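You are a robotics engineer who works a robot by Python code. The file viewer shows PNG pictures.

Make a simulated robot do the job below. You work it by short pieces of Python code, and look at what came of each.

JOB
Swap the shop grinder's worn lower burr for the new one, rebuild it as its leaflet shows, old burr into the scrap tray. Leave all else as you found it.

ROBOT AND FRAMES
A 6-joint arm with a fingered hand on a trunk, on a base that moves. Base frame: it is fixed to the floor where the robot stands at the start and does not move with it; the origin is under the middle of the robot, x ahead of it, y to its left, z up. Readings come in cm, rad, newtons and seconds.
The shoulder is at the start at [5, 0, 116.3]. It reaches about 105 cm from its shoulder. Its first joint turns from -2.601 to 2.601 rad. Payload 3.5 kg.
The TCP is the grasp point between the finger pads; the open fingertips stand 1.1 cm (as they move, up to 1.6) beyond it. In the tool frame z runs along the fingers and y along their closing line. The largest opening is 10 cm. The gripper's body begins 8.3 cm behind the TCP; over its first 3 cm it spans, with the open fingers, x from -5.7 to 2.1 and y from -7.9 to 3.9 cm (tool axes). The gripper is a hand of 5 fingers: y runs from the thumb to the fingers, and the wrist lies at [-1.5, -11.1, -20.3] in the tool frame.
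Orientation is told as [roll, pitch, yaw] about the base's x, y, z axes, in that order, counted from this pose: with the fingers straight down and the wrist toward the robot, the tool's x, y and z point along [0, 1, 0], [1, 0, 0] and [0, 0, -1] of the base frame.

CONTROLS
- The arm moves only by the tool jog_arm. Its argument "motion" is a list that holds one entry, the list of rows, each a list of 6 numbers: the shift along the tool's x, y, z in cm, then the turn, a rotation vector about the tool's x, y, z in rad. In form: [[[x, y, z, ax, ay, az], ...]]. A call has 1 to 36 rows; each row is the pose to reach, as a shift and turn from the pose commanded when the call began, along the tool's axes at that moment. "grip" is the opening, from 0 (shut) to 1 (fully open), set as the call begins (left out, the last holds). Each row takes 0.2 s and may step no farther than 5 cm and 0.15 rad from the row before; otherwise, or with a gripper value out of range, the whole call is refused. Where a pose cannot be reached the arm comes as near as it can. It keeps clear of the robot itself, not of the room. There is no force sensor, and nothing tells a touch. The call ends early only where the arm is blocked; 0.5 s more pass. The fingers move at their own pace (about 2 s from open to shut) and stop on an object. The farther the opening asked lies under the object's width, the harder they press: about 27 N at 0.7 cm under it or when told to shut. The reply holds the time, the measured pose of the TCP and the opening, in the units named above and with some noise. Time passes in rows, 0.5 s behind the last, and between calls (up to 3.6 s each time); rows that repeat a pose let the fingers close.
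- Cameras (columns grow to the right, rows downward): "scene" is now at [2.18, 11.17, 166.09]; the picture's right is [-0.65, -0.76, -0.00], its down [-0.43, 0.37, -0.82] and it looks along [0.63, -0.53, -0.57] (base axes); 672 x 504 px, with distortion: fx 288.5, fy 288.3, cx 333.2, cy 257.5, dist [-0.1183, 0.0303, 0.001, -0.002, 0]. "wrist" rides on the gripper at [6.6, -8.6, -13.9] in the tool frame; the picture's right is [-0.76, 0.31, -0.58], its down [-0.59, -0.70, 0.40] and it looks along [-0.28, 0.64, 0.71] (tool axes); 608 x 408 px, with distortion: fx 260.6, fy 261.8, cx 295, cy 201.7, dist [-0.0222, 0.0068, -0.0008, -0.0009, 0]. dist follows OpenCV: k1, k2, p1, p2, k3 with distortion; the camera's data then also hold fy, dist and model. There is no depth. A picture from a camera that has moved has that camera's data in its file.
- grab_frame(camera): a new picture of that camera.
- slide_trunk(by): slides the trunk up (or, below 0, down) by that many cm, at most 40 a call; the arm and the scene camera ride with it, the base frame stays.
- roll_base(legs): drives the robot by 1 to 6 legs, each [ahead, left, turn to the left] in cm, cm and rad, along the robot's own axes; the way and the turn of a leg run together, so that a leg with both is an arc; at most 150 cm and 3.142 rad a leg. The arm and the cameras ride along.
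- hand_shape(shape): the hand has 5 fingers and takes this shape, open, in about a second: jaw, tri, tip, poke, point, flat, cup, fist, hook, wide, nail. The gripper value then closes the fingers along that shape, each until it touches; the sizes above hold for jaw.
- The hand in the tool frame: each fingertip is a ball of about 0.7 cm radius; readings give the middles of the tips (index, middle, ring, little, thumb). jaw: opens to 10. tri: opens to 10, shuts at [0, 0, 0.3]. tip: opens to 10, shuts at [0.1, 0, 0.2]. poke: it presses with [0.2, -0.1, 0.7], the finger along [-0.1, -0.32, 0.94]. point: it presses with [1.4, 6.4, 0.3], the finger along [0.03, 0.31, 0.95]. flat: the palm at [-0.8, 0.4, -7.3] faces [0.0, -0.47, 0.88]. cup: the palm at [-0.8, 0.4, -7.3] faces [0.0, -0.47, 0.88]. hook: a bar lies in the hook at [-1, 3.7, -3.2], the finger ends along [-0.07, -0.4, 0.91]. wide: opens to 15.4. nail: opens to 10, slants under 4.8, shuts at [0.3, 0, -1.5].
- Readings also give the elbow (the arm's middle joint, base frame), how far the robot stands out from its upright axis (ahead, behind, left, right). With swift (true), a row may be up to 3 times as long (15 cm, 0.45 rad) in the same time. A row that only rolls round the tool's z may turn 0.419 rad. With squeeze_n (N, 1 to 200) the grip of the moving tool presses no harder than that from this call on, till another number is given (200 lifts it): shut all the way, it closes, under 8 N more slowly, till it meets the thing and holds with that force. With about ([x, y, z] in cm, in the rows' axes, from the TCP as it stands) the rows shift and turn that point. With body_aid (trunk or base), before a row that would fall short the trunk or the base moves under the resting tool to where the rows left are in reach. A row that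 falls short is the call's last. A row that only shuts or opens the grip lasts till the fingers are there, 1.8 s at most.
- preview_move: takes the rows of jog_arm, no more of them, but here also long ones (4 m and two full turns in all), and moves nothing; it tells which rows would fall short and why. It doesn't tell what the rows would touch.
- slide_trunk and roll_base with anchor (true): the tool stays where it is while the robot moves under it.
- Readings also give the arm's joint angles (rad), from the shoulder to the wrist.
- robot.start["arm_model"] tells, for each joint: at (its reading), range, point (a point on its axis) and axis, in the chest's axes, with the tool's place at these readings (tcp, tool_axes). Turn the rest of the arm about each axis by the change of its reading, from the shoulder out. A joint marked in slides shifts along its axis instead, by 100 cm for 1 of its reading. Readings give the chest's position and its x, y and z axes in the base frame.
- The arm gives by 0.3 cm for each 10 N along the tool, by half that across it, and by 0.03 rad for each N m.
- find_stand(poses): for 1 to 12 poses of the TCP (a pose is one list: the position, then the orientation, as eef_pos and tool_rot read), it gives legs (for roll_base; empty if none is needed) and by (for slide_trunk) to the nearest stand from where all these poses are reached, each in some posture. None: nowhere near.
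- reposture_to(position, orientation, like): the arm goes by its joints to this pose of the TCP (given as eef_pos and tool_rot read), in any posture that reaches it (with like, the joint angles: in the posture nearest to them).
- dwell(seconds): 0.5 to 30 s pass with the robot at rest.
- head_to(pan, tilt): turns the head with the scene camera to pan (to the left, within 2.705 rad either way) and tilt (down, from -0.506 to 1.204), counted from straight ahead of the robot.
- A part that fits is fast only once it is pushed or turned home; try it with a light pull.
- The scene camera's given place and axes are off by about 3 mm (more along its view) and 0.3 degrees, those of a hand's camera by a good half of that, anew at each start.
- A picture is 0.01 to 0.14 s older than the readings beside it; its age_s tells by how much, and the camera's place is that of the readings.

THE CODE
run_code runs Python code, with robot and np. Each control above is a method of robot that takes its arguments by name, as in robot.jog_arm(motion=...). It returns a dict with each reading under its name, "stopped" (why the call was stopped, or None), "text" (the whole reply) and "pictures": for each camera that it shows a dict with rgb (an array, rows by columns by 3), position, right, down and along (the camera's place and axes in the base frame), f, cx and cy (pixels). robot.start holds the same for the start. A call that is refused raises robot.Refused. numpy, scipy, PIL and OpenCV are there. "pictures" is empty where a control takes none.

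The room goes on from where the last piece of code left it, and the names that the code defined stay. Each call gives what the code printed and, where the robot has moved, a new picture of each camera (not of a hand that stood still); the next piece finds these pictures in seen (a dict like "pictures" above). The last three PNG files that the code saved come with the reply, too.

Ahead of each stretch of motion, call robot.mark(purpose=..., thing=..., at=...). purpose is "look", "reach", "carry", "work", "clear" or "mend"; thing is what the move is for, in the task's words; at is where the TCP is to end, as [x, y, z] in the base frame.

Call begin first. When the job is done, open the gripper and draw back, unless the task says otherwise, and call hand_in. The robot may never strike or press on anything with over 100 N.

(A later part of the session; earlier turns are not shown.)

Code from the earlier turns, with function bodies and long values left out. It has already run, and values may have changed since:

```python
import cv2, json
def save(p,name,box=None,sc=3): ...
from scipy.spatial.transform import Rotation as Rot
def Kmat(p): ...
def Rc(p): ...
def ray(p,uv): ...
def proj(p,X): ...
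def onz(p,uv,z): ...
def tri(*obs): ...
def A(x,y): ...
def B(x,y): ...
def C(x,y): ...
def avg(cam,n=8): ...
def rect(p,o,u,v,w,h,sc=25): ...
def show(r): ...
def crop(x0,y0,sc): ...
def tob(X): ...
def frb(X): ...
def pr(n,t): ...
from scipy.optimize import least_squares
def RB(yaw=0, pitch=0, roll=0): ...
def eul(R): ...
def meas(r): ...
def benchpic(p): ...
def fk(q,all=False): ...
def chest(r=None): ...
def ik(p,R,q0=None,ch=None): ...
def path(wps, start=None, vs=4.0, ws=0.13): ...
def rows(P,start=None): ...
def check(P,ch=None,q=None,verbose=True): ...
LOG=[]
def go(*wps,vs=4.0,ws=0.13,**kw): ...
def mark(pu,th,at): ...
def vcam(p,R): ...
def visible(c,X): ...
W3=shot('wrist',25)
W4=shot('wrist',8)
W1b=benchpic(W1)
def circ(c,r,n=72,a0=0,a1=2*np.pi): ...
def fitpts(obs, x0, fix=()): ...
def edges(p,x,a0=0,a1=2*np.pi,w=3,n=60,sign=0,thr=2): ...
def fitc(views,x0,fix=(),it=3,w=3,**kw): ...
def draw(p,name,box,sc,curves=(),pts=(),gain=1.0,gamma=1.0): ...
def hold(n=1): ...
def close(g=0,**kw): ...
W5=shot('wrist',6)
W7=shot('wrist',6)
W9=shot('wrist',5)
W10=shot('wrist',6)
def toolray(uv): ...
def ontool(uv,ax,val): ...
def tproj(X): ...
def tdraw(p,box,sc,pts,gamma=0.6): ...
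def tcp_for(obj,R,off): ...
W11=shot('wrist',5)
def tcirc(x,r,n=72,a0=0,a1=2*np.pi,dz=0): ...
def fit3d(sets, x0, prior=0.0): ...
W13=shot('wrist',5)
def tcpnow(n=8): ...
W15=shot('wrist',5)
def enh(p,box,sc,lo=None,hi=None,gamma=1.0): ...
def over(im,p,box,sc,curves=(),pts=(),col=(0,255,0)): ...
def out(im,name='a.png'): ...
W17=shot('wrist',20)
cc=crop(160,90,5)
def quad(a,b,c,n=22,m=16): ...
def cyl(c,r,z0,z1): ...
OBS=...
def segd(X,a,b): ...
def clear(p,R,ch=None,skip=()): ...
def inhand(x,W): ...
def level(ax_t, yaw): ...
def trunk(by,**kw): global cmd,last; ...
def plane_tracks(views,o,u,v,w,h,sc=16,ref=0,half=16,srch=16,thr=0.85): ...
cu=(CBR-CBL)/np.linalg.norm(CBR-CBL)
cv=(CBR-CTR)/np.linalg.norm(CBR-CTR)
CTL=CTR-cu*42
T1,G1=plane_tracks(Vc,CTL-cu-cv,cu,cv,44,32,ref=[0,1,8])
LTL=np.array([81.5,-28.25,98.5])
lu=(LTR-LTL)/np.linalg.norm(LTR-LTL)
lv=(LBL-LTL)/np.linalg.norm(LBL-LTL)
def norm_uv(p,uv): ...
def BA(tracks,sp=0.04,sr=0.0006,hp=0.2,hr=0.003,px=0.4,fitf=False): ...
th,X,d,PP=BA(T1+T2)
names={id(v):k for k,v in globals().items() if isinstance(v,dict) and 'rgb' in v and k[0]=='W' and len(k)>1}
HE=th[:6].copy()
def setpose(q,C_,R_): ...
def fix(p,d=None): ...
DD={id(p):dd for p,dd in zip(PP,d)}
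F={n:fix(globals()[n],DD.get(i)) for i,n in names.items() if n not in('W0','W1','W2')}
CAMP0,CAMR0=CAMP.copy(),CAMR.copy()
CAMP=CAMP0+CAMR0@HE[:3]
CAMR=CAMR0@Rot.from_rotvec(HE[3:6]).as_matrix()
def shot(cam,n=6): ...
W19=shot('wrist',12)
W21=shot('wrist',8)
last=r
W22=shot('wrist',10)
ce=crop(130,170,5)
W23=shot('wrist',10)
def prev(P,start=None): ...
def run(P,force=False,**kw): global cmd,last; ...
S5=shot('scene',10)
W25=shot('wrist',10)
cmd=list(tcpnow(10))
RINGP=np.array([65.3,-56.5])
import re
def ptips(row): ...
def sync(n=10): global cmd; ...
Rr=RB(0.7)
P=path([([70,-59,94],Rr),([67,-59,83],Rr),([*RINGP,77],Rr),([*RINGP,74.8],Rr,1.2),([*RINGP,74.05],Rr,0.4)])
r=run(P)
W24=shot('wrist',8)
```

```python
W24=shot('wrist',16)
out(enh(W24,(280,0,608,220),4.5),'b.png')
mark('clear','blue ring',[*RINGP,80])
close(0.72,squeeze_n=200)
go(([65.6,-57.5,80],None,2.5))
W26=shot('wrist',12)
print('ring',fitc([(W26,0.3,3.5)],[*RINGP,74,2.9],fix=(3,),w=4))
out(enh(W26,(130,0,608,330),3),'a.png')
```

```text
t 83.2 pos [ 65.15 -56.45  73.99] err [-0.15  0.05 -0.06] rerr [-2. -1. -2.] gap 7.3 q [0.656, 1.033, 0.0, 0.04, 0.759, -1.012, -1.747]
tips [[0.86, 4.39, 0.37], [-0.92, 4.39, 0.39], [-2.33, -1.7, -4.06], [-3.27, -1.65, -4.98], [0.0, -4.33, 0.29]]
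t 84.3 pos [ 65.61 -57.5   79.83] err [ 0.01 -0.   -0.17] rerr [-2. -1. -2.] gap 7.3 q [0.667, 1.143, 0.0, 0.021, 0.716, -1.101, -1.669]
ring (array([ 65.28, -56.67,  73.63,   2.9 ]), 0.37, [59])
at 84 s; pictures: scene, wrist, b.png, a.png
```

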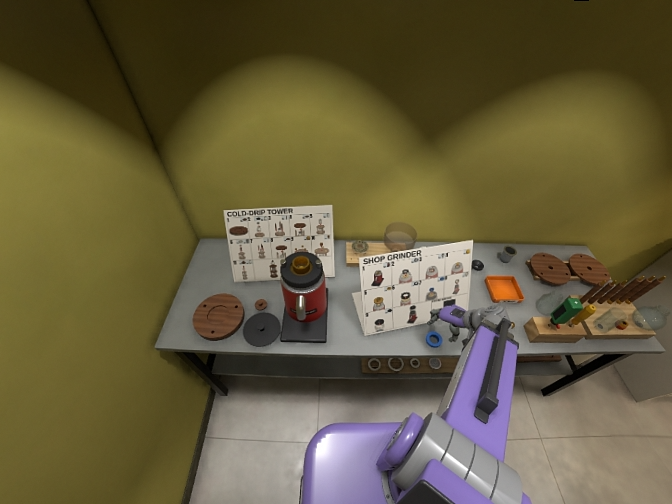

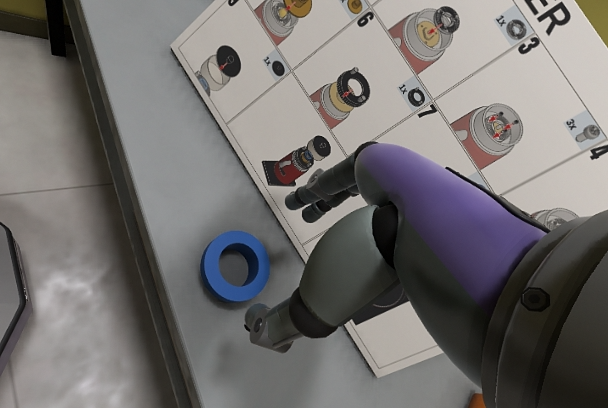

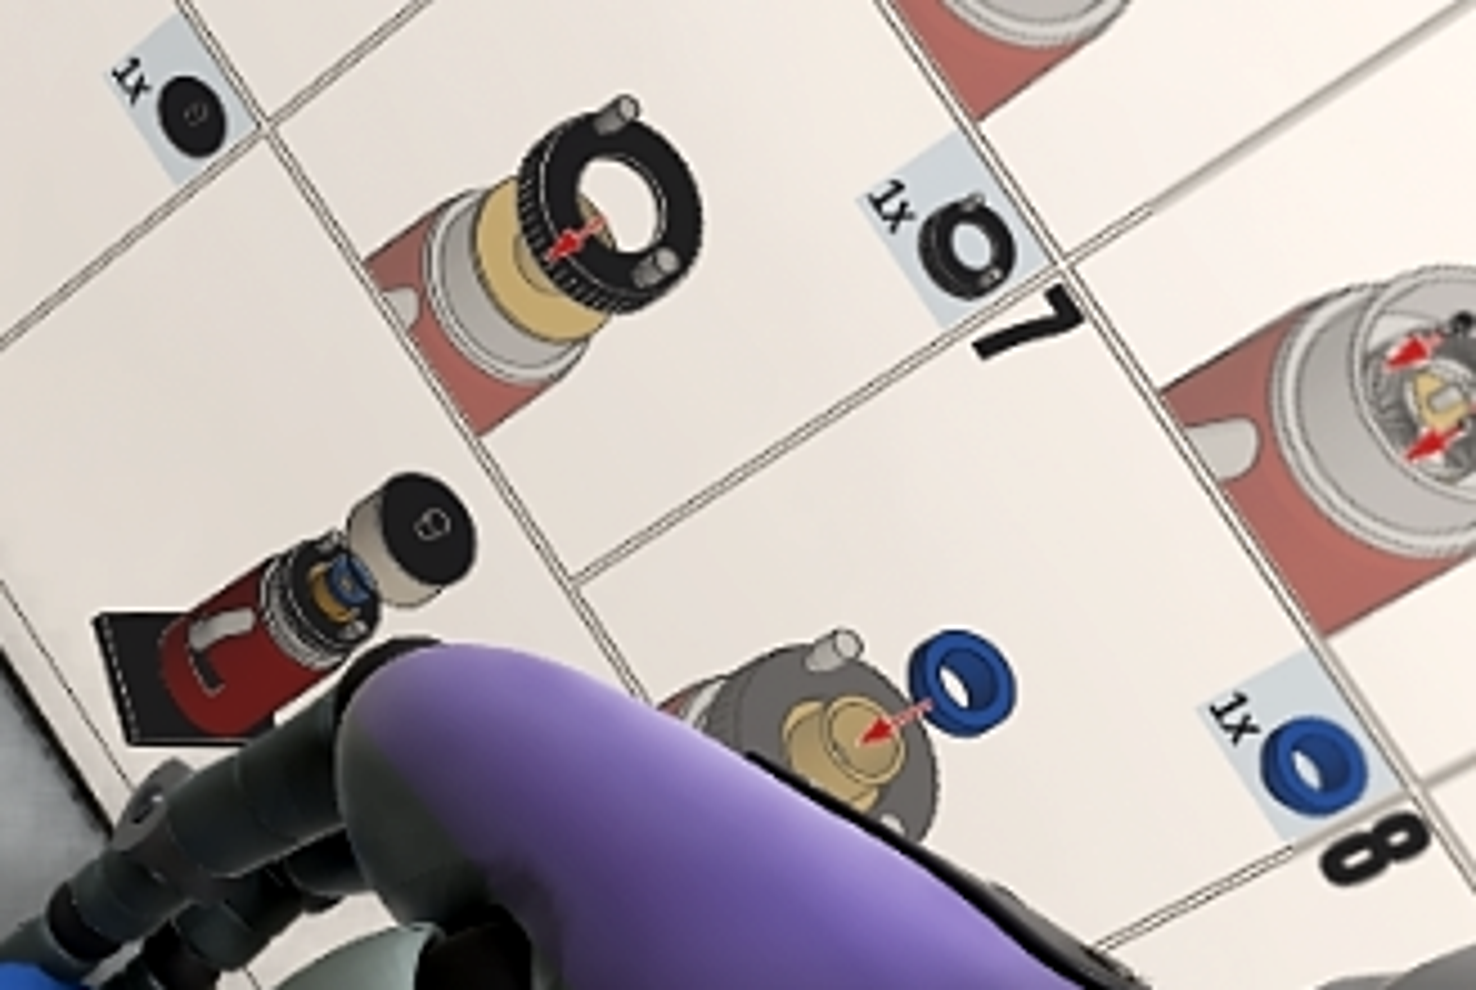

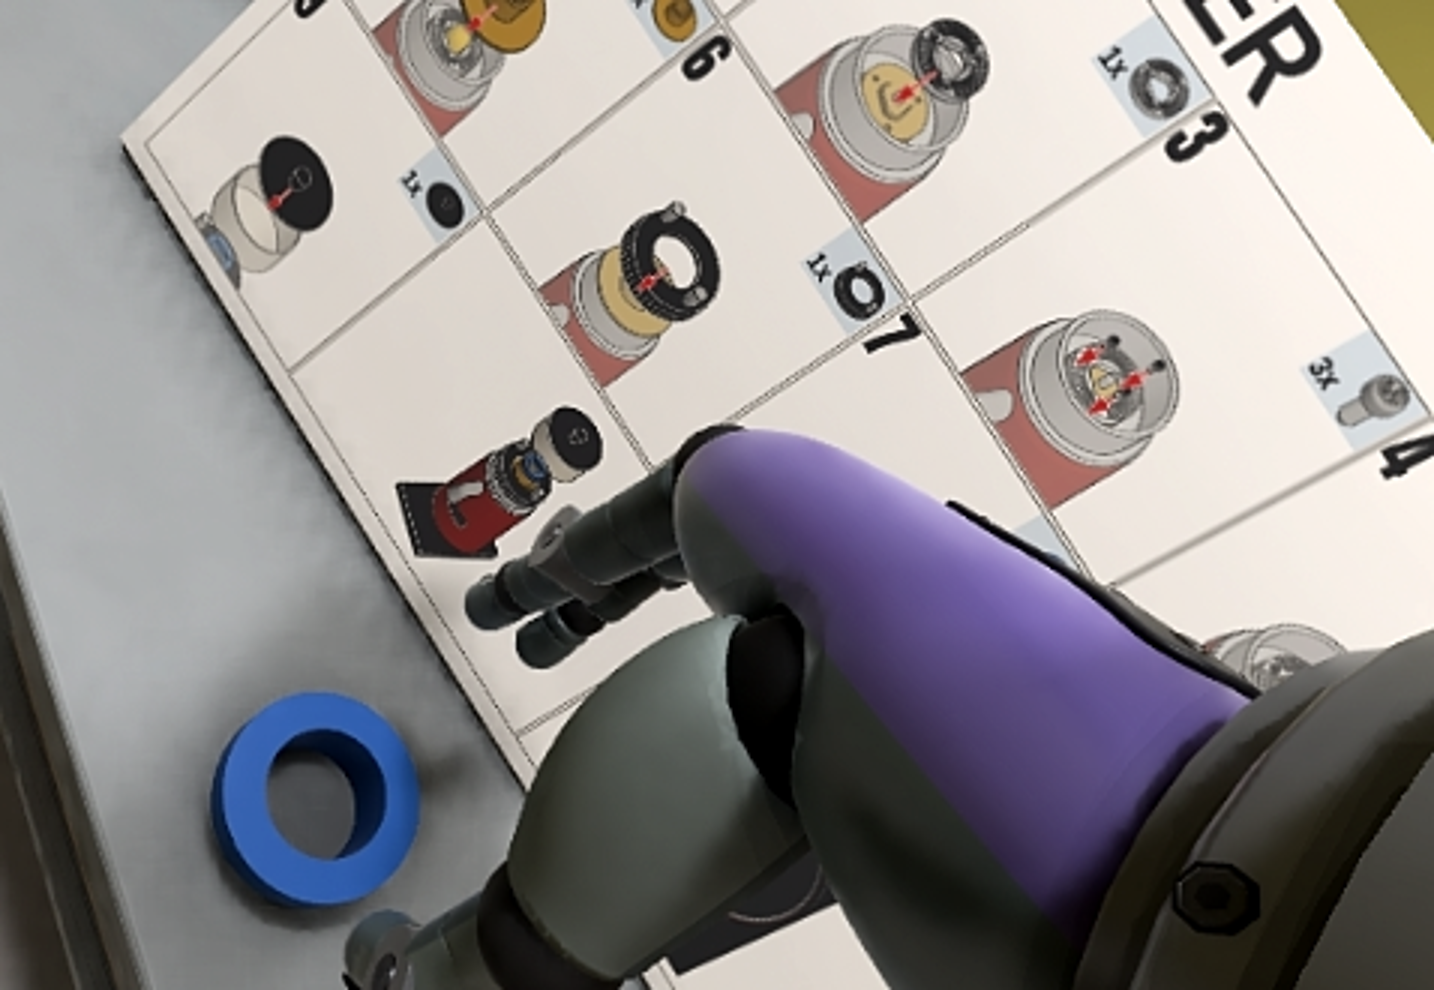

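```python
print(tri((W23,ce(488,197)),(W22,ce(413,243)),(F['W17'],cc(190,662)),(F['W15'],crop(180,100,4)(147,413))))
for r_ in (6.45,6.55): print('collar',fitc([(W22,-0.6,1.2),(W23,0.6,1.3),(F['W17'],-0.2,1.4),(F['W15'],0.2,1.4)],[78.55,-9.7,96.7,r_]))
print('hole',fitc([(W23,1.3,3.8),(F['W17'],0.8,2.2),(F['W15'],1.3,3.8)],[78.55,-9.7,96.7,3.5]))
b=(200,0,330,110)
out(over(enh(W25,b,9,gamma=0.6),W25,b,9,[circ([78.55,-9.7,96.7],6.5),circ([78.55,-9.7,94.5],6.5),circ([78.55,-9.7,98.9],2.6),circ([78.55,-15.2,98.9],0.85,24),circ([78.55,-9.7,92],6.9)]))
out(enh(S5,(270,235,335,300),14,gamma=0.7),'b.png')
```

```text
(array([78.56, -4.18, 99.  ]), [0.08, 0.09, 0.01, 0.02])
collar (array([78.65, -9.76, 96.31,  6.7 ]), 0.58, [58, 50, 49, 60])
collar (array([78.66, -9.76, 96.31,  6.69]), 0.6, [58, 51, 49, 60])
hole (array([78.68, -9.84, 96.38,  3.56]), 0.35, [60, 60, 60])
at 84 s; pictures: a.png, b.png
```

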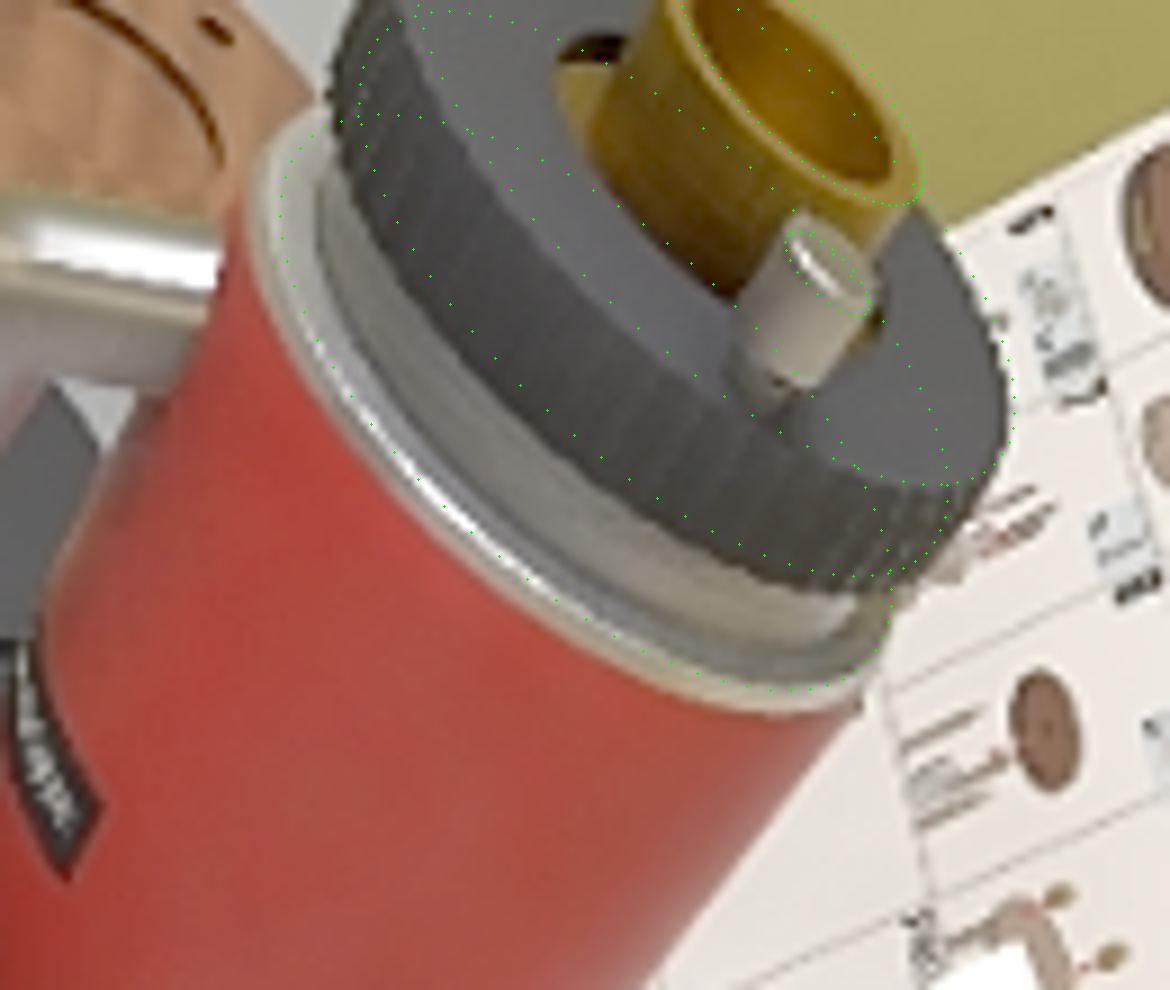

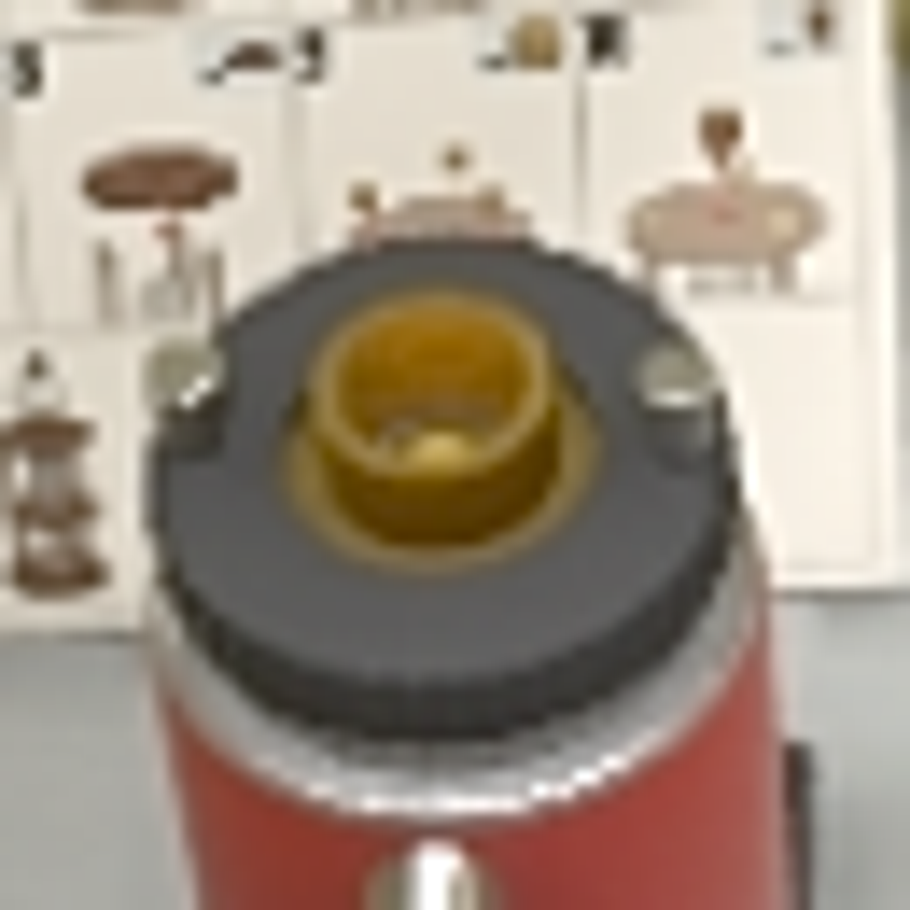

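```python
GX=np.array([78.6,-9.77]);RP=5.55
OBS['grinder']=cyl(GX,7,73,96.5)
def postp(ang,z,R,off=(0,-0.15,0)): return tcp_for([GX[0]+RP*np.cos(ang),GX[1]+RP*np.sin(ang),z],R,off)
Rp=RB(-0.55); pp=postp(-np.pi/2,98.0,Rp)
P=path([([67,-59,84],RB(0.7)),([72,-59,97],RB(0.7)),([81,-42,105],RB(0.45)),([82,-26,105],RB(0.0)),(pp+[0,0,3.2],Rp)]);check(P);print(min(clear(*q) for q in P))
mark('reach','collar post',pp)
run(P,grip=0.3)
W27=shot('wrist',10)
b=(170,170,340,340)
out(over(enh(W27,b,6,gamma=0.7),W27,b,6,[circ([*GX,96.5],6.65),circ([*GX,98.9],2.55),circ([GX[0],GX[1]-RP,99],0.87,24),circ([GX[0],GX[1]+RP,99],0.87,24)]))
```

```text
21 / 22 [ 78.73 -15.4  101.2 ] q [-0.51  1.58  0.    0.06 -0.58 -1.29  1.16]  []
[(7.9, 'shop', 'palm'), (15.4, 'shop', 'flange')]
t 89.9 pos [ 78.71 -15.3  101.19] err [-0.02  0.09 -0.01] rerr [ 4. -1. -4.] gap 2.93 q [-0.511, 1.583, 0.0, 0.059, -0.583, -1.29, 1.164]
at 90 s; pictures: scene, wrist, a.png
```

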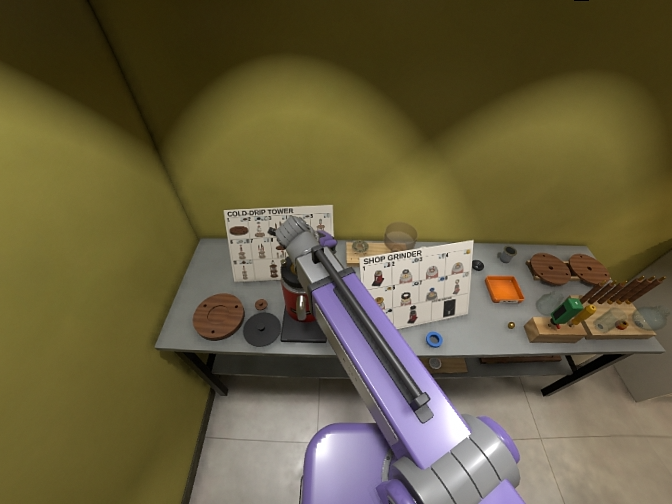

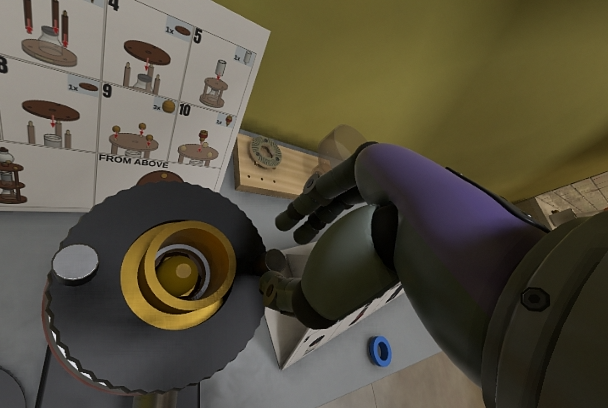

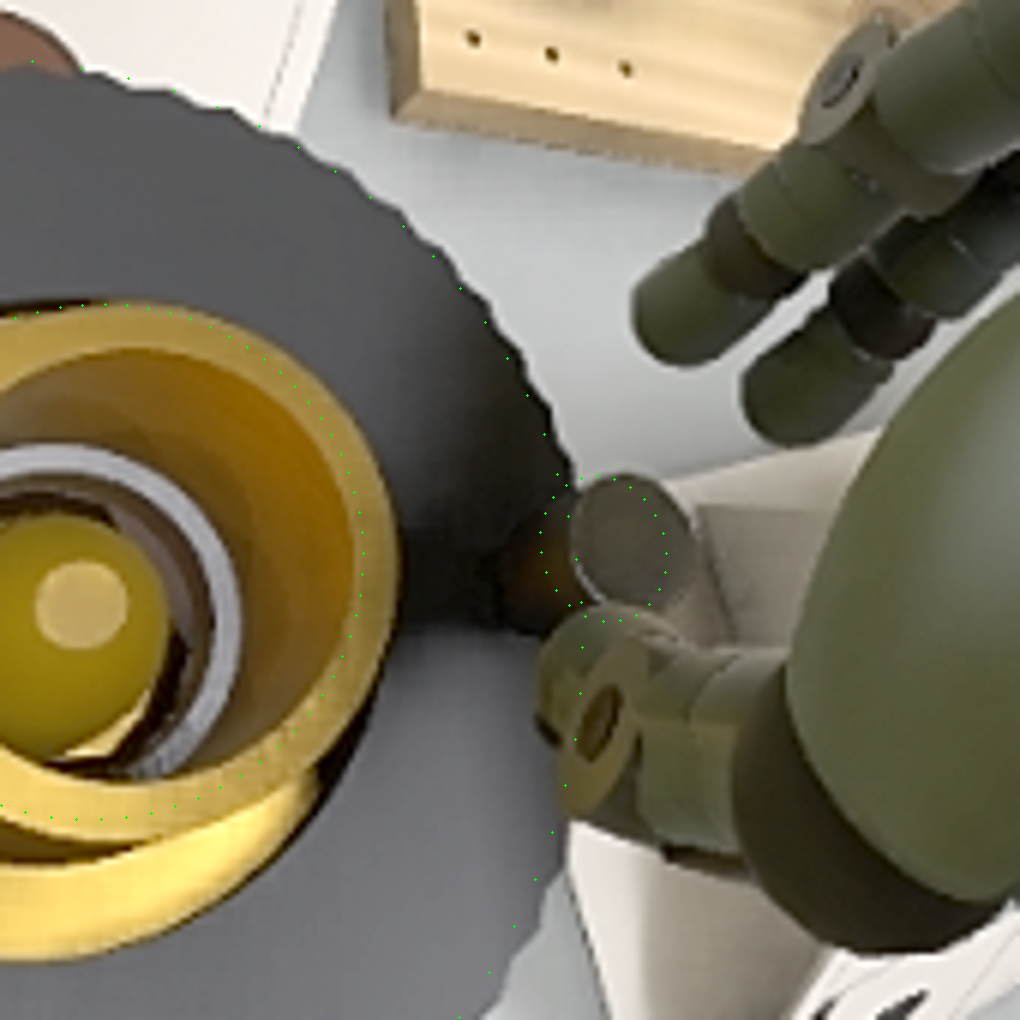

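```python
cf=crop(170,170,6)
print('postL',fitc([(W27,),(W23,),(W22,),(F['W15'],)],[78.56,-4.18,99.1,0.87],w=4))
print('postR',fitpts([(W27,[cf(*q) for q in[(625,474),(585,495),(570,545),(595,595),(670,600),(698,555),(675,497)]]),(W25,[crop(200,0,9)(*q) for q in[(800,213),(783,245),(810,290),(860,318),(880,285),(850,235)]])],[78.6,-15.3,99.2,0.87]))
print('neck in',fitc([(W27,),(W23,2.0,3.8)],[78.6,-9.8,99.2,2.2],w=4))
print('neck out',fitpts([(W27,[cf(*q) for q in[(250,330),(360,440),(402,570),(360,720),(250,820),(130,843),(20,820)]]),(W25,[crop(200,0,9)(*q) for q in[(665,10),(720,105),(800,180),(880,210),(920,170),(880,80)]])],[78.6,-9.8,99.2,2.6]))
print('collar',fitc([(W27,-1.0,2.0),(W22,-0.6,1.2),(W23,0.6,1.3),(F['W15'],0.2,1.4)],[78.6,-9.77,96.5,6.65]))
print('hole',fitc([(W27,1.0,3.6),(W23,1.3,3.8),(F['W15'],1.3,3.8)],[78.6,-9.77,96.5,3.5]))
print('holes',[onz(W27,cf(*q),74.5) for q in[(473,38),(552,54),(626,69)]],[tri((F['W18'],a),(W19,b_),(W21,c_),(W27,cf(*q))) for a,b_,c_,q in[((50.3,360.3),(50.5,374.8),(44,371.7),(552,54)),((102.2,339.5),(108.2,349.5),(94.6,350.3),(626,69))]])
```

```text
postL (array([78.42, -4.22, 99.33,  0.88]), 0.55, [16, 57, 56, 58])
postR (array([ 78.57, -15.63,  99.21,   0.89]), 1.35)
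neck in (array([78.44, -9.96, 99.14,  2.14]), 0.52, [60, 55])
neck out (array([ 78.48, -10.12,  98.86,   2.68]), 1.01)
collar (array([78.34, -9.85, 96.52,  6.85]), 0.66, [32, 59, 49, 60])
hole (array([78.68, -9.86, 96.44,  3.59]), 0.36, [13, 60, 60])
holes [array([101.38, -27.26,  74.5 ]), array([101.41, -30.25,  74.5 ]), array([101.44, -33.25,  74.5 ])] [(array([101.59, -30.58,  74.12]), [0.03, 0.02, 0.09, 0.12]), (array([101.62, -33.59,  74.13]), [0.04, 0.01, 0.09, 0.1])]
at 90 s; pictures: none, as the robot has not moved
```

```python
def planefit(X):
    c=X.mean(0);n=np.linalg.svd(X-c)[2][2]
    for k in range(3):
        e=np.abs((X-c)@n);m=e<max(0.1,2.5*np.median(e));c=X[m].mean(0);n=np.linalg.svd(X[m]-c)[2][2]
    return c,n
def replane(o,u,v,X):
    c,n=planefit(X); o=o-n*((o-c)@n);u=u-n*(u@n);u/=np.linalg.norm(u);v=v-n*(v@n);v/=np.linalg.norm(v);return o,u,v
CTL,cu,cv=replane(CTL,cu,cv,X[:len(T1)]);LTL,lu,lv=replane(LTL,lu,lv,X[len(T1):])
Vc=[W17,W7,W27['raw'],W9,W4,W5,W10,W11,W13,W15,W22['raw'],W23['raw'],W25['raw']]
Vs=[W3,W1b,W26['raw'],W15,W17,W24['raw'],W25['raw']]
T1,G1=plane_tracks(Vc,CTL-cu-cv,cu,cv,44,32,ref=[0,1,2]);T2,G2=plane_tracks(Vs,LTL-lu-lv,lu,lv,44,32,ref=[0,2,6])
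print([sum(any(o[0] is V for o in t[1]) for t in T1) for V in Vc],[sum(any(o[0] is V for o in t[1]) for t in T2) for V in Vs])
th,X,d,PP=BA(T1+T2,sp=0.06,sr=0.001)
for k in('W22','W23','W24','W25','W26','W27'): names[id(globals()[k]['raw'])]=k
for p,dd in zip(PP,d): print(names.get(id(p)),dd[:3],(dd[3:]*1e3).round(1))
print('tool-frame t',CAMR@th[:3])
```

```text
[225, 154, 121, 142, 125, 107, 219, 214, 215, 205, 172, 156, 163] [159, 123, 96, 148, 164, 63, 132]
median px 0.055 he t [ 0.03  0.12 -0.14] r mrad [-0.35  1.13 -3.78] f -4.0206640126154325e-11 sd [0.06 0.06 0.07 0.75 0.71 0.65]
W17 [ 0.   -0.1  -0.02] [-1.2 -0.4 -0.6]
W7 [-0.05  0.04  0.03] [ 0.  -0.4  0.1]
W9 [ 0.05 -0.04 -0.06] [-0.5  0.3  0.1]
W4 [ 0.02 -0.   -0.04] [-1.  -0.3  0.1]
W5 [-0.03 -0.    0.06] [0.1 0.1 0.4]
W10 [ 0.04  0.   -0.02] [-0.7 -0.6  0.8]
W11 [-0.02  0.05 -0.03] [0.8 0.4 0.4]
W13 [-0.02  0.    0.02] [0.  0.2 0.5]
W15 [ 0.01 -0.03  0.03] [-0.7  0.5  0.1]
W22 [ 0.04 -0.02  0.04] [ 0.5 -0.4 -0.5]
W23 [-0.01  0.02 -0.04] [ 1.   0.6 -0.4]
W25 [-0.03 -0.01 -0.09] [ 0.5  0.  -2. ]
W27 [0.03 0.07 0.05] [ 0.1 -0.5  0.7]
W3 [-0.03 -0.02 -0.  ] [0.6 1.1 0.2]
W1b [-0.13  0.01 -0.05] [-0.4  1.4  0.1]
W26 [0.04 0.02 0.01] [ 0.2 -0.1  0.2]
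W24 [0.09 0.01 0.12] [-0.1 -0.9  0.2]
tool-frame t [-0.05 -0.17 -0.08]
at 90 s; pictures: none, as the robot has not moved
```

```python
def update(th,d,PP):
    global HE,CAMP,CAMR,DD
    HE=th[:6].copy();CAMP=CAMP0+CAMR0@HE[:3];CAMR=CAMR0@Rot.from_rotvec(HE[3:6]).as_matrix()
    DD={id(p):dd for p,dd in zip(PP,d)}
    g=globals()
    for k in list(g):
        if re.fullmatch(r'W\d+b?',k) and isinstance(g[k],dict) and k not in('W0','W1','W2'):
            raw=g[k].get('raw',g[k]); F[k]=fix(raw,DD.get(id(raw)))
            if 'raw' in g[k]: g[k]=F[k]
update(th,d,PP)
print('postL',fitc([(W27,),(W23,),(W22,),(F['W15'],)],[78.45,-4.2,99.3,0.87],w=4))
print('postR',fitpts([(W27,[cf(*q) for q in[(625,474),(585,495),(570,545),(595,595),(670,600),(698,555),(675,497)]]),(W25,[crop(200,0,9)(*q) for q in[(800,213),(783,245),(810,290),(860,318),(880,285),(850,235)]])],[78.6,-15.3,99.2,0.87]))
print('neck in',fitc([(W27,),(W23,2.0,3.8)],[78.5,-9.9,99.2,2.2],w=4))
print('neck out',fitpts([(W27,[cf(*q) for q in[(250,330),(360,440),(402,570),(360,720),(250,820),(130,843),(20,820)]]),(W25,[crop(200,0,9)(*q) for q in[(665,10),(720,105),(800,180),(880,210),(920,170),(880,80)]])],[78.6,-9.8,99.2,2.6]))
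print('collar',fitc([(W27,-1.0,2.0),(W22,-0.6,1.2),(W23,0.6,1.3),(F['W15'],0.2,1.4)],[78.6,-9.77,96.5,6.65]))
print('hole',fitc([(W27,1.0,3.6),(W23,1.3,3.8),(F['W15'],1.3,3.8)],[78.6,-9.77,96.5,3.5]))
print('holes',[onz(W27,cf(*q),74.5) for q in[(473,38),(552,54),(626,69)]],[tri((F['W18'],a),(W19,b_),(W21,c_),(W27,cf(*q))) for a,b_,c_,q in[((50.3,360.3),(50.5,374.8),(44,371.7),(552,54)),((102.2,339.5),(108.2,349.5),(94.6,350.3),(626,69))]])
print(onz(W27,cf(634,541),99.4),tcpnow(1)[0],cmd[0])
```

```text
postL (array([78.31, -4.3 , 99.41,  0.87]), 0.42, [45, 58, 58, 57])
postR (array([ 78.51, -15.61,  99.23,   0.9 ]), 1.21)
neck in (array([78.4 , -9.92, 99.05,  2.18]), 0.28, [60, 57])
neck out (array([ 78.42, -10.02,  98.9 ,   2.72]), 0.94)
collar (array([78.35, -9.9 , 96.66,  6.74]), 0.53, [57, 60, 53, 60])
hole (array([78.39, -9.88, 96.75,  3.55]), 0.33, [60, 60, 60])
holes [array([101.41, -27.23,  74.5 ]), array([101.44, -30.24,  74.5 ]), array([101.47, -33.25,  74.5 ])] [(array([101.47, -30.42,  74.35]), [0.03, 0.02, 0.09, 0.12]), (array([101.5 , -33.42,  74.37]), [0.04, 0.01, 0.08, 0.1])]
[ 78.51 -15.48  99.4 ] [ 78.66 -15.45 101.35] [ 78.73 -15.4  101.2 ]
at 90 s; pictures: none, as the robot has not moved
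```

```python
GX=np.array([78.4,-9.9]);RP=5.6
pp=postp(-np.pi/2+0.01,98.15,Rp)
mark('reach','collar post',pp)
go((pp+[0,0,2],Rp,1.2),(pp,Rp,1.0))
close(0,squeeze_n=20)
W28=shot('wrist',6)
P=[(postp(-np.pi/2+a,98.15,RB(-0.55+a)),RB(-0.55+a)) for a in np.linspace(0,0.3,7)[1:]]
mark('work','collar',P[-1][0])
r=run(P); print(r['fingertips'])
W29=shot('wrist',6)
for W in(W28,W29): print(fitc([(W,)],[*GX,99.05,2.18],fix=(2,3)))
out(np.hstack([enh(W,(30,170,330,408),2.6,gamma=0.7) for W in(W28,W29)]))
```

```text
t 90.9 pos [ 78.52 -15.59  98.18] err [-0.06 -0.01  0.03] rerr [ 4. -1. -4.] gap 2.93 q [-0.508, 1.525, 0.0, 0.058, -0.593, -1.241, 1.196]
t 92.3 pos [ 78.57 -15.61  98.18] err [-0.02 -0.03  0.03] rerr [ 4. -1. -4.] gap 1.05 q [-0.508, 1.525, 0.0, 0.058, -0.593, -1.241, 1.196]
tips [[0.91, 0.93, 0.32], [-0.87, 1.04, 0.41], [-2.33, -1.69, -4.12], [-3.35, -1.61, -4.92], [0.03, -1.55, 0.3]]
t 94.0 pos [ 80.19 -15.64  98.06] err [-0.01 -0.35 -0.09] rerr [ 3.  1. -1.] gap 0.58 q [-0.449, 1.524, 0.0, 0.049, -0.469, -1.058, 0.855]
[[0.79, 0.9, 0.3], [-0.55, 0.88, 0.43], [-2.38, -1.88, -5.51], [-3.19, -1.71, -6.28], [0.05, -1.49, 0.36]]
(array([78.37, -9.75, 99.05,  2.18]), 0.72, [57])
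(array([78.22, -9.98, 99.05,  2.18]), 0.4, [60])
at 94 s; pictures: scene, wrist, a.png
```

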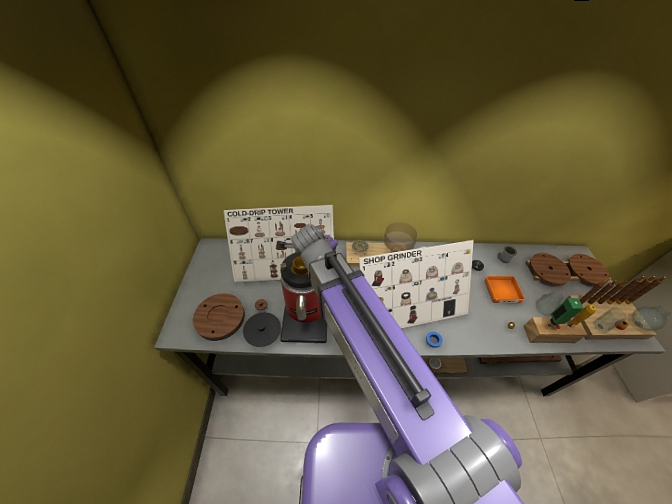

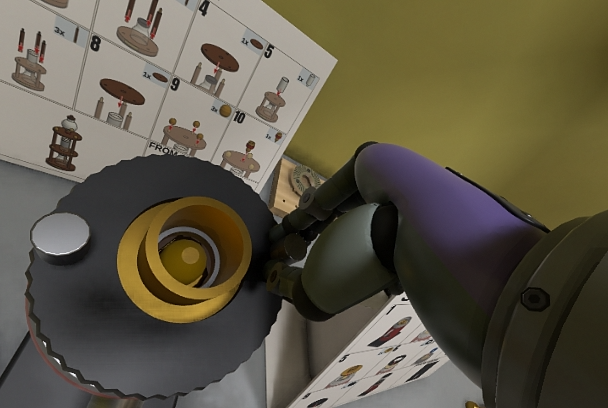

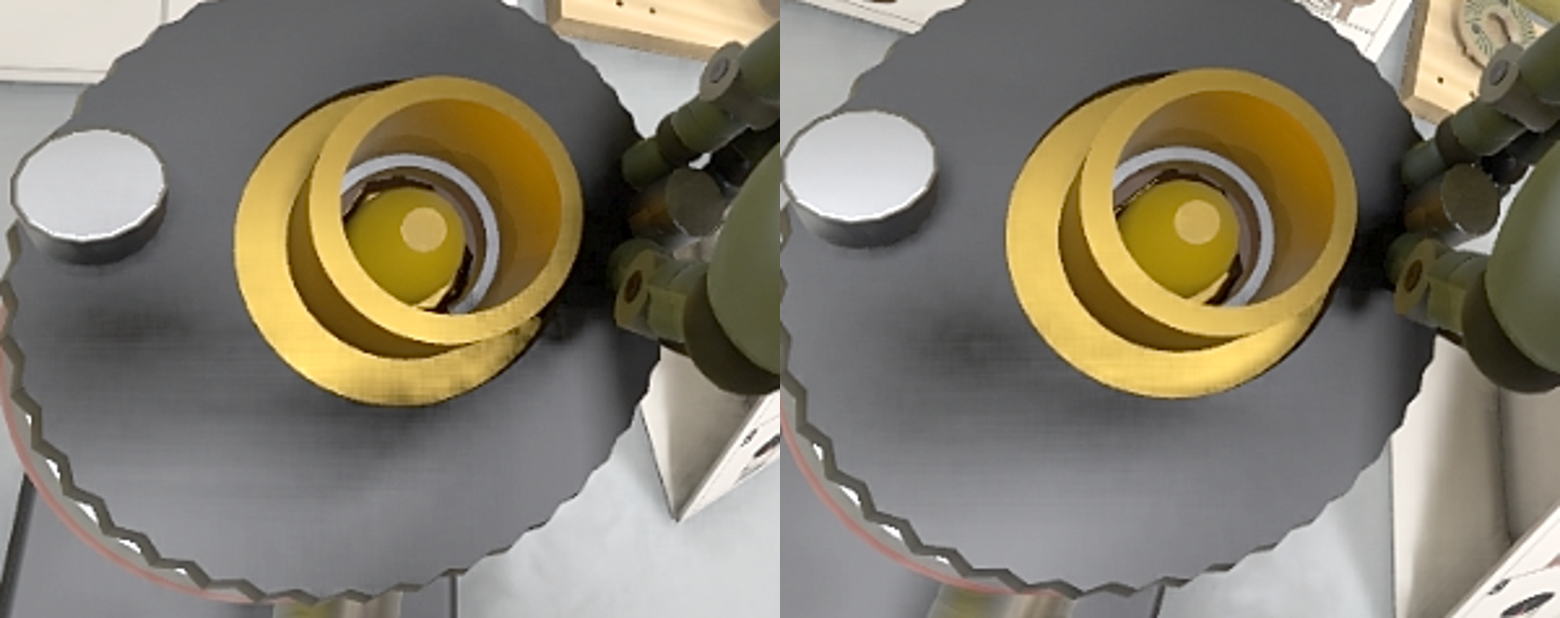

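```python
def collarfit(W,ang,z=96.7):
    # ang: angle of the held post; returns hole fit and the other post's fit
    h=fitc([(W,ang+np.pi-1.0,ang+np.pi+1.5)],[*GX,z,3.55],fix=(3,),w=4)
    po=fitc([(W,)],[GX[0]-RP*np.cos(ang),GX[1]-RP*np.sin(ang),z+2.7,0.87],fix=(3,),w=6)
    nk=fitc([(W,)],[*GX,99.05,2.18],fix=(3,),w=4)
    print('hole',h,'\npost',po,'ang',np.arctan2(*(nk[0][:2]-po[0][:2])[::-1]).round(3),'\nneck',nk)
collarfit(W28,-np.pi/2);collarfit(W29,-np.pi/2+0.3)
P=[(postp(-np.pi/2+a,98.15+0.05*a,RB(-0.55+a),(0.1,-0.15,0)),RB(-0.55+a)) for a in np.linspace(0.3,1.0,10)[1:]]
mark('work','collar',P[-1][0])
r=run(P); print(r['fingertips'])
W30=shot('wrist',6);collarfit(W30,-np.pi/2+1.0)
out(np.hstack([enh(W,(10,130,330,408),2.6,gamma=0.7) for W in(W29,W30)]))
```

```text
hole (array([78.46, -9.79, 96.19,  3.55]), 0.27, [60]) 
post (array([78.53, -4.17, 98.64,  0.87]), 0.23, [60]) ang -1.587 
neck (array([78.44, -9.81, 98.82,  2.18]), 0.2, [60])
hole (array([78.27, -9.97, 96.34,  3.55]), 0.29, [60]) 
post (array([76.81, -4.54, 98.76,  0.87]), 0.19, [60]) ang -1.312 
neck (array([ 78.26, -10.  ,  98.95,   2.18]), 0.25, [60])
t 96.4 pos [ 83.21 -13.01  98.12] err [-0.08 -0.06 -0.08] rerr [ 1.  4. -4.] gap 0.74 q [-0.33, 1.527, 0.0, 0.073, 0.075, -0.885, -0.126]
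[[0.89, 0.97, 0.34], [-0.93, 0.8, 0.38], [-2.38, -1.88, -5.51], [-3.12, -1.77, -6.32], [0.06, -1.55, 0.28]]
hole (array([78.4 , -9.91, 96.42,  3.55]), 0.26, [60]) 
post (array([73.81, -6.63, 98.7 ,  0.87]), 0.23, [60]) ang -0.629 
neck (array([78.38, -9.95, 98.98,  2.18]), 0.25, [59])
at 96 s; pictures: scene, wrist, a.png
```

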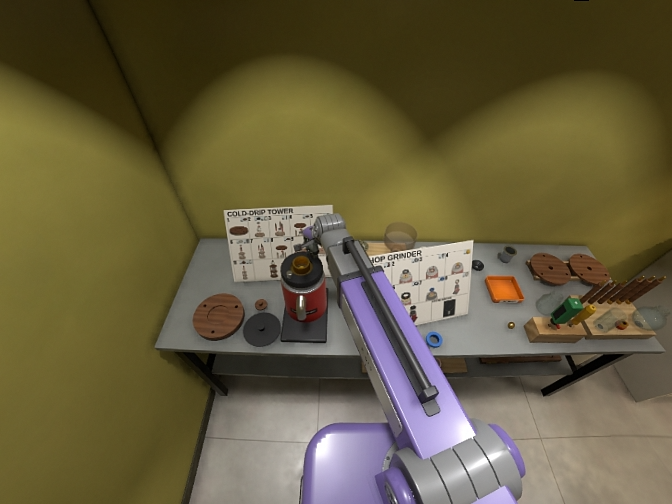

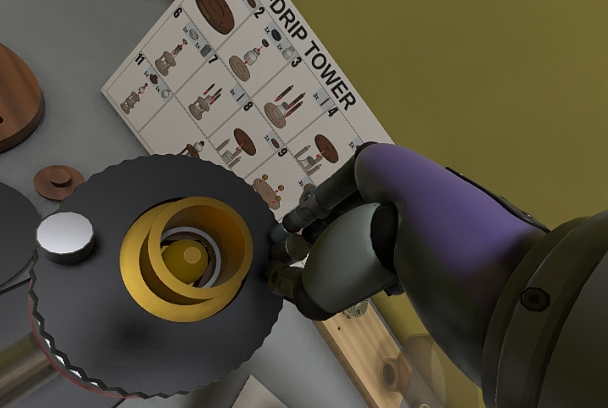

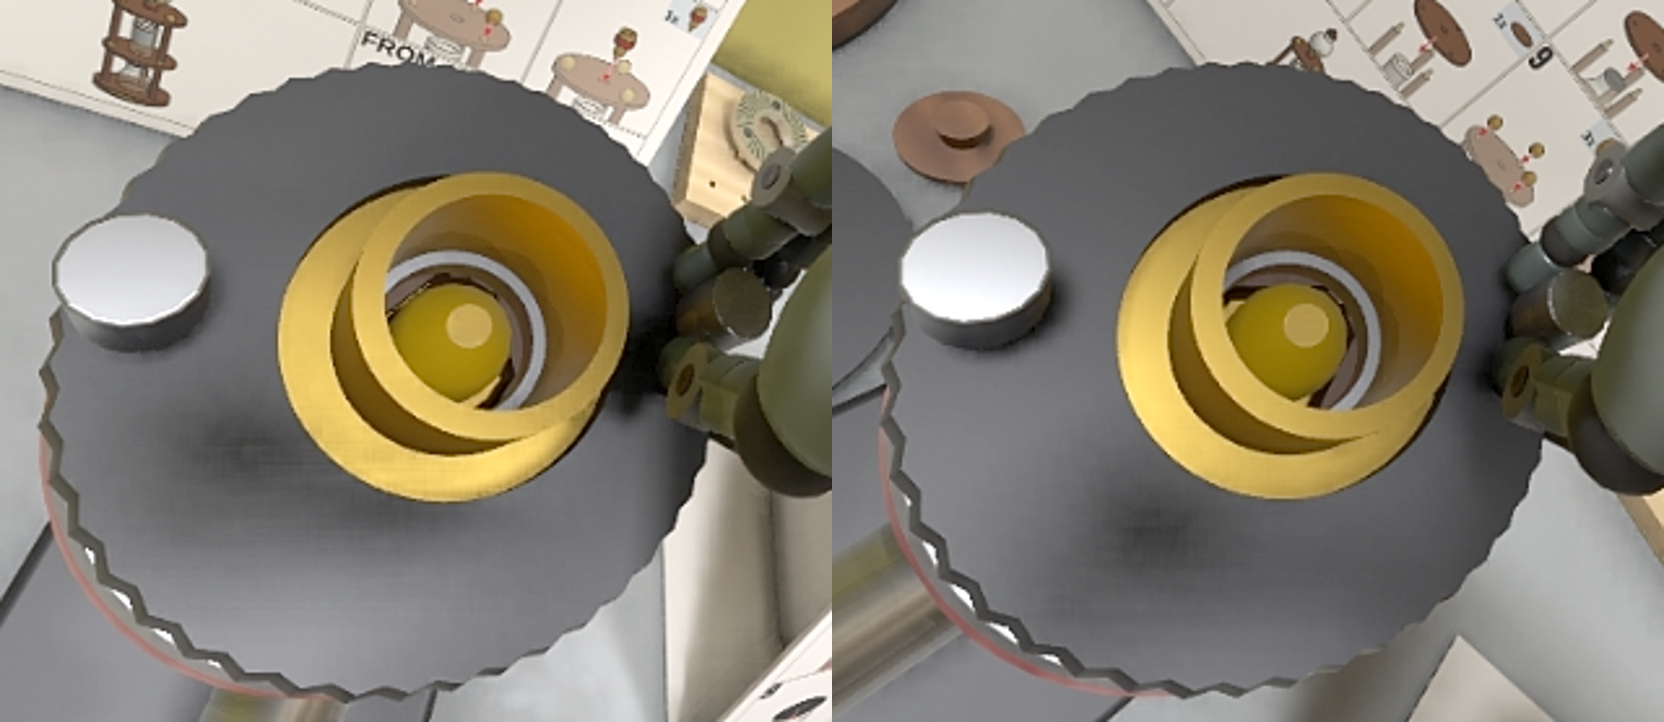

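```python
def crank(a0,a1,y0,y1,z0,z1,step=0.15,off=(0,0.05,0),ramp=None):
    n=int(np.ceil(abs(a1-a0)/step)); P=[]
    for i in range(1,n+1):
        a=a0+(a1-a0)*i/n; f=min(1,abs(a-a0)/(ramp or abs(a1-a0))); R=RB(y0+(y1-y0)*f)
        P.append((postp(-np.pi/2+a,z0+(z1-z0)*i/n,R,off),R))
    return P
P=crank(1.0,np.pi+0.6,0.45,1.05,98.2,98.35,ramp=0.75)
mark('work','collar',P[-1][0])
r=run(P,grip=0.135); print(r['fingertips'])
W31=shot('wrist',6);collarfit(W31,-np.pi/2+np.pi+0.6,96.6)
out(enh(W31,(100,100,420,408),3.5,gamma=0.7))
```

```text
t 100.6 pos [75.34 -5.53 98.29] err [ 0.13 -0.21 -0.06] rerr [-0. -2. -2.] gap 1.41 q [-0.405, 1.527, 0.0, 0.059, 0.426, -1.016, -0.754]
[[0.83, 1.47, 0.25], [-0.95, 1.4, 0.28], [-2.28, -1.79, -4.05], [-3.22, -1.61, -4.9], [0.06, -1.55, 0.28]]
hole (array([77.39, -9.72, 97.57,  3.55]), 0.52, [23]) 
post (array([ 94.47, -18.19,  89.23,   0.87]), 0.58, [34]) ang 2.674 
neck (array([ 78.3 , -10.03,  99.04,   2.18]), 0.46, [39])
at 101 s; pictures: scene, wrist, a.png
```

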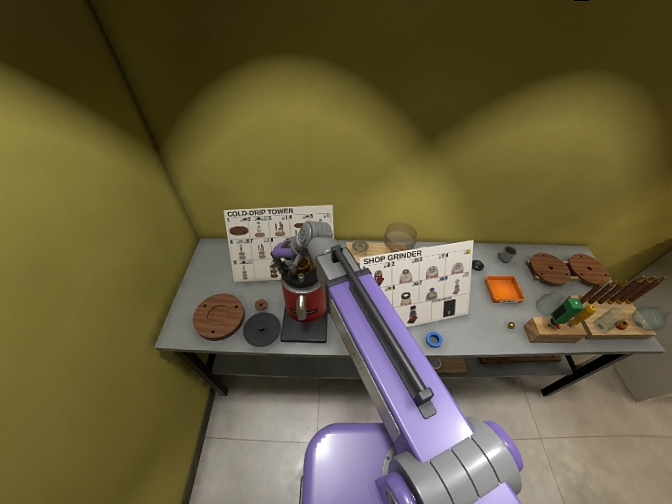

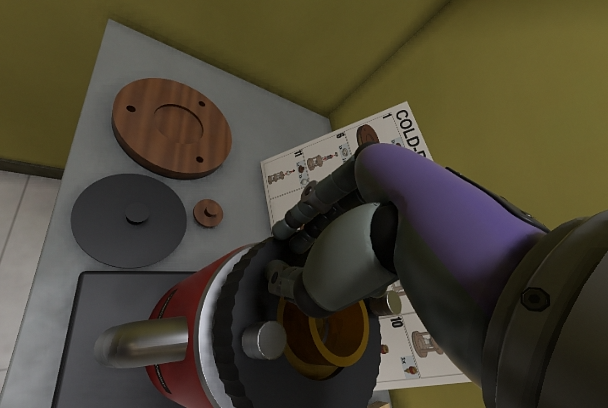

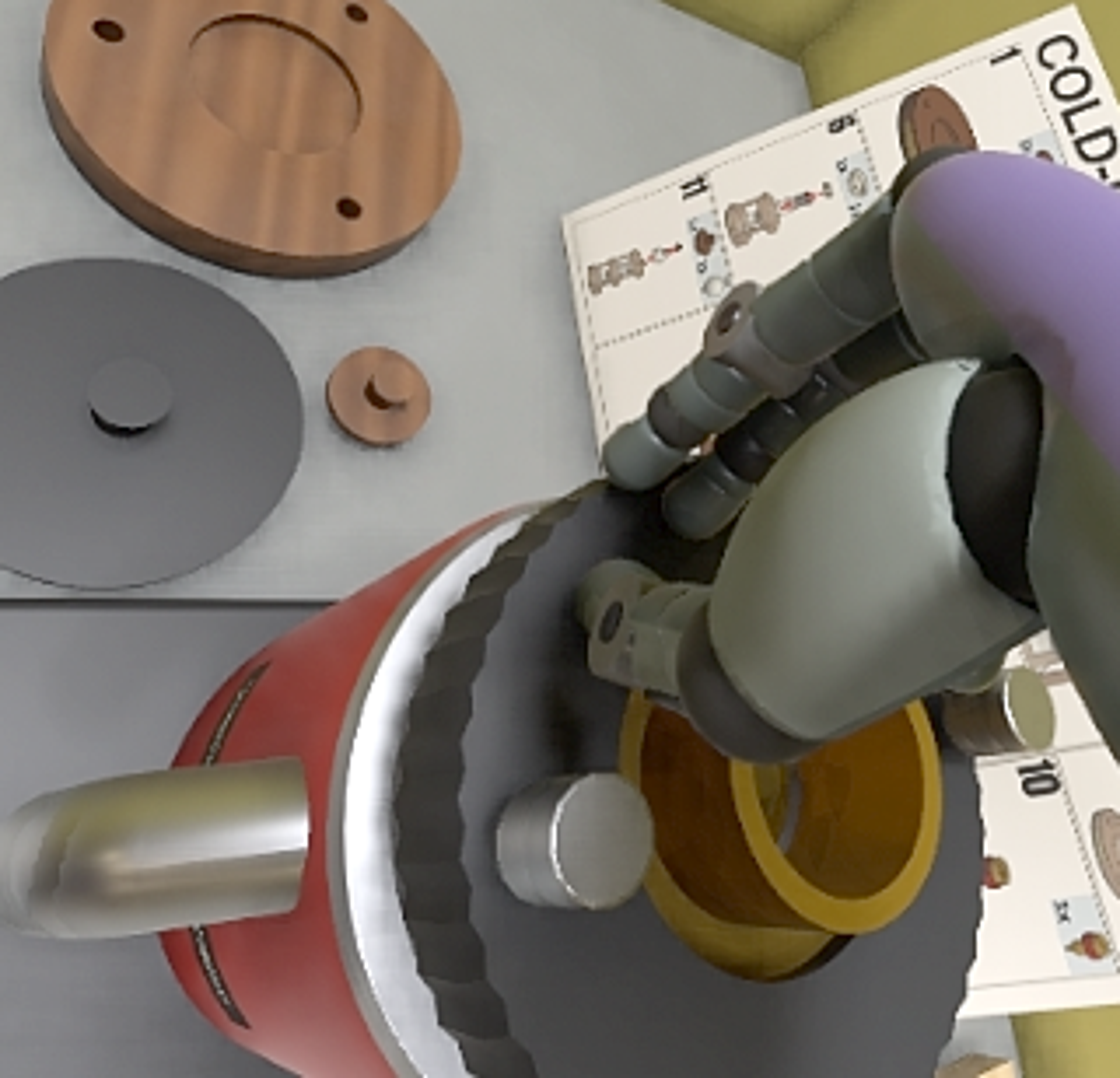

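```python
cg=crop(100,100,3.5)
for z in (99.0,99.4): print(onz(W31,cg(600,840),z),onz(W31,cg(1030,710),z))
print('near',fitc([(W31,)],[*onz(W31,cg(600,840),99.2),0.87],fix=(3,),w=3))
print('neck',fitc([(W31,3.0,5.6)],[*GX,99.05,2.18],fix=(3,),w=4))
print('collar',fitc([(W31,2.0,3.6)],[*GX,96.7,6.7],fix=(0,1),w=4))
S6=shot('scene',10)
b=(270,270,340,350)
out(np.hstack([enh(S5,b,10),enh(S6,b,10)]))
out(over(enh(W31,(200,230,420,408),6,gamma=0.7),W31,(200,230,420,408),6,[circ([*GX,96.7],6.74),circ([*GX,96.7],3.55),circ([*GX,99.05],2.18),circ([*GX,94.1],6.74)]),'b.png')
```

```text
[ 73.02 -10.63  99.  ] [84.51 -9.45 99.  ]
[ 72.78 -10.61  99.4 ] [83.92 -9.46 99.4 ]
near (array([ 72.8 , -10.59,  99.47,   0.87]), 0.44, [55])
neck (array([ 78.27, -10.03,  99.07,   2.18]), 0.21, [59])
collar (array([78.4 , -9.9 , 96.82,  6.62]), 0.75, [49])
at 101 s; pictures: a.png, b.png
```

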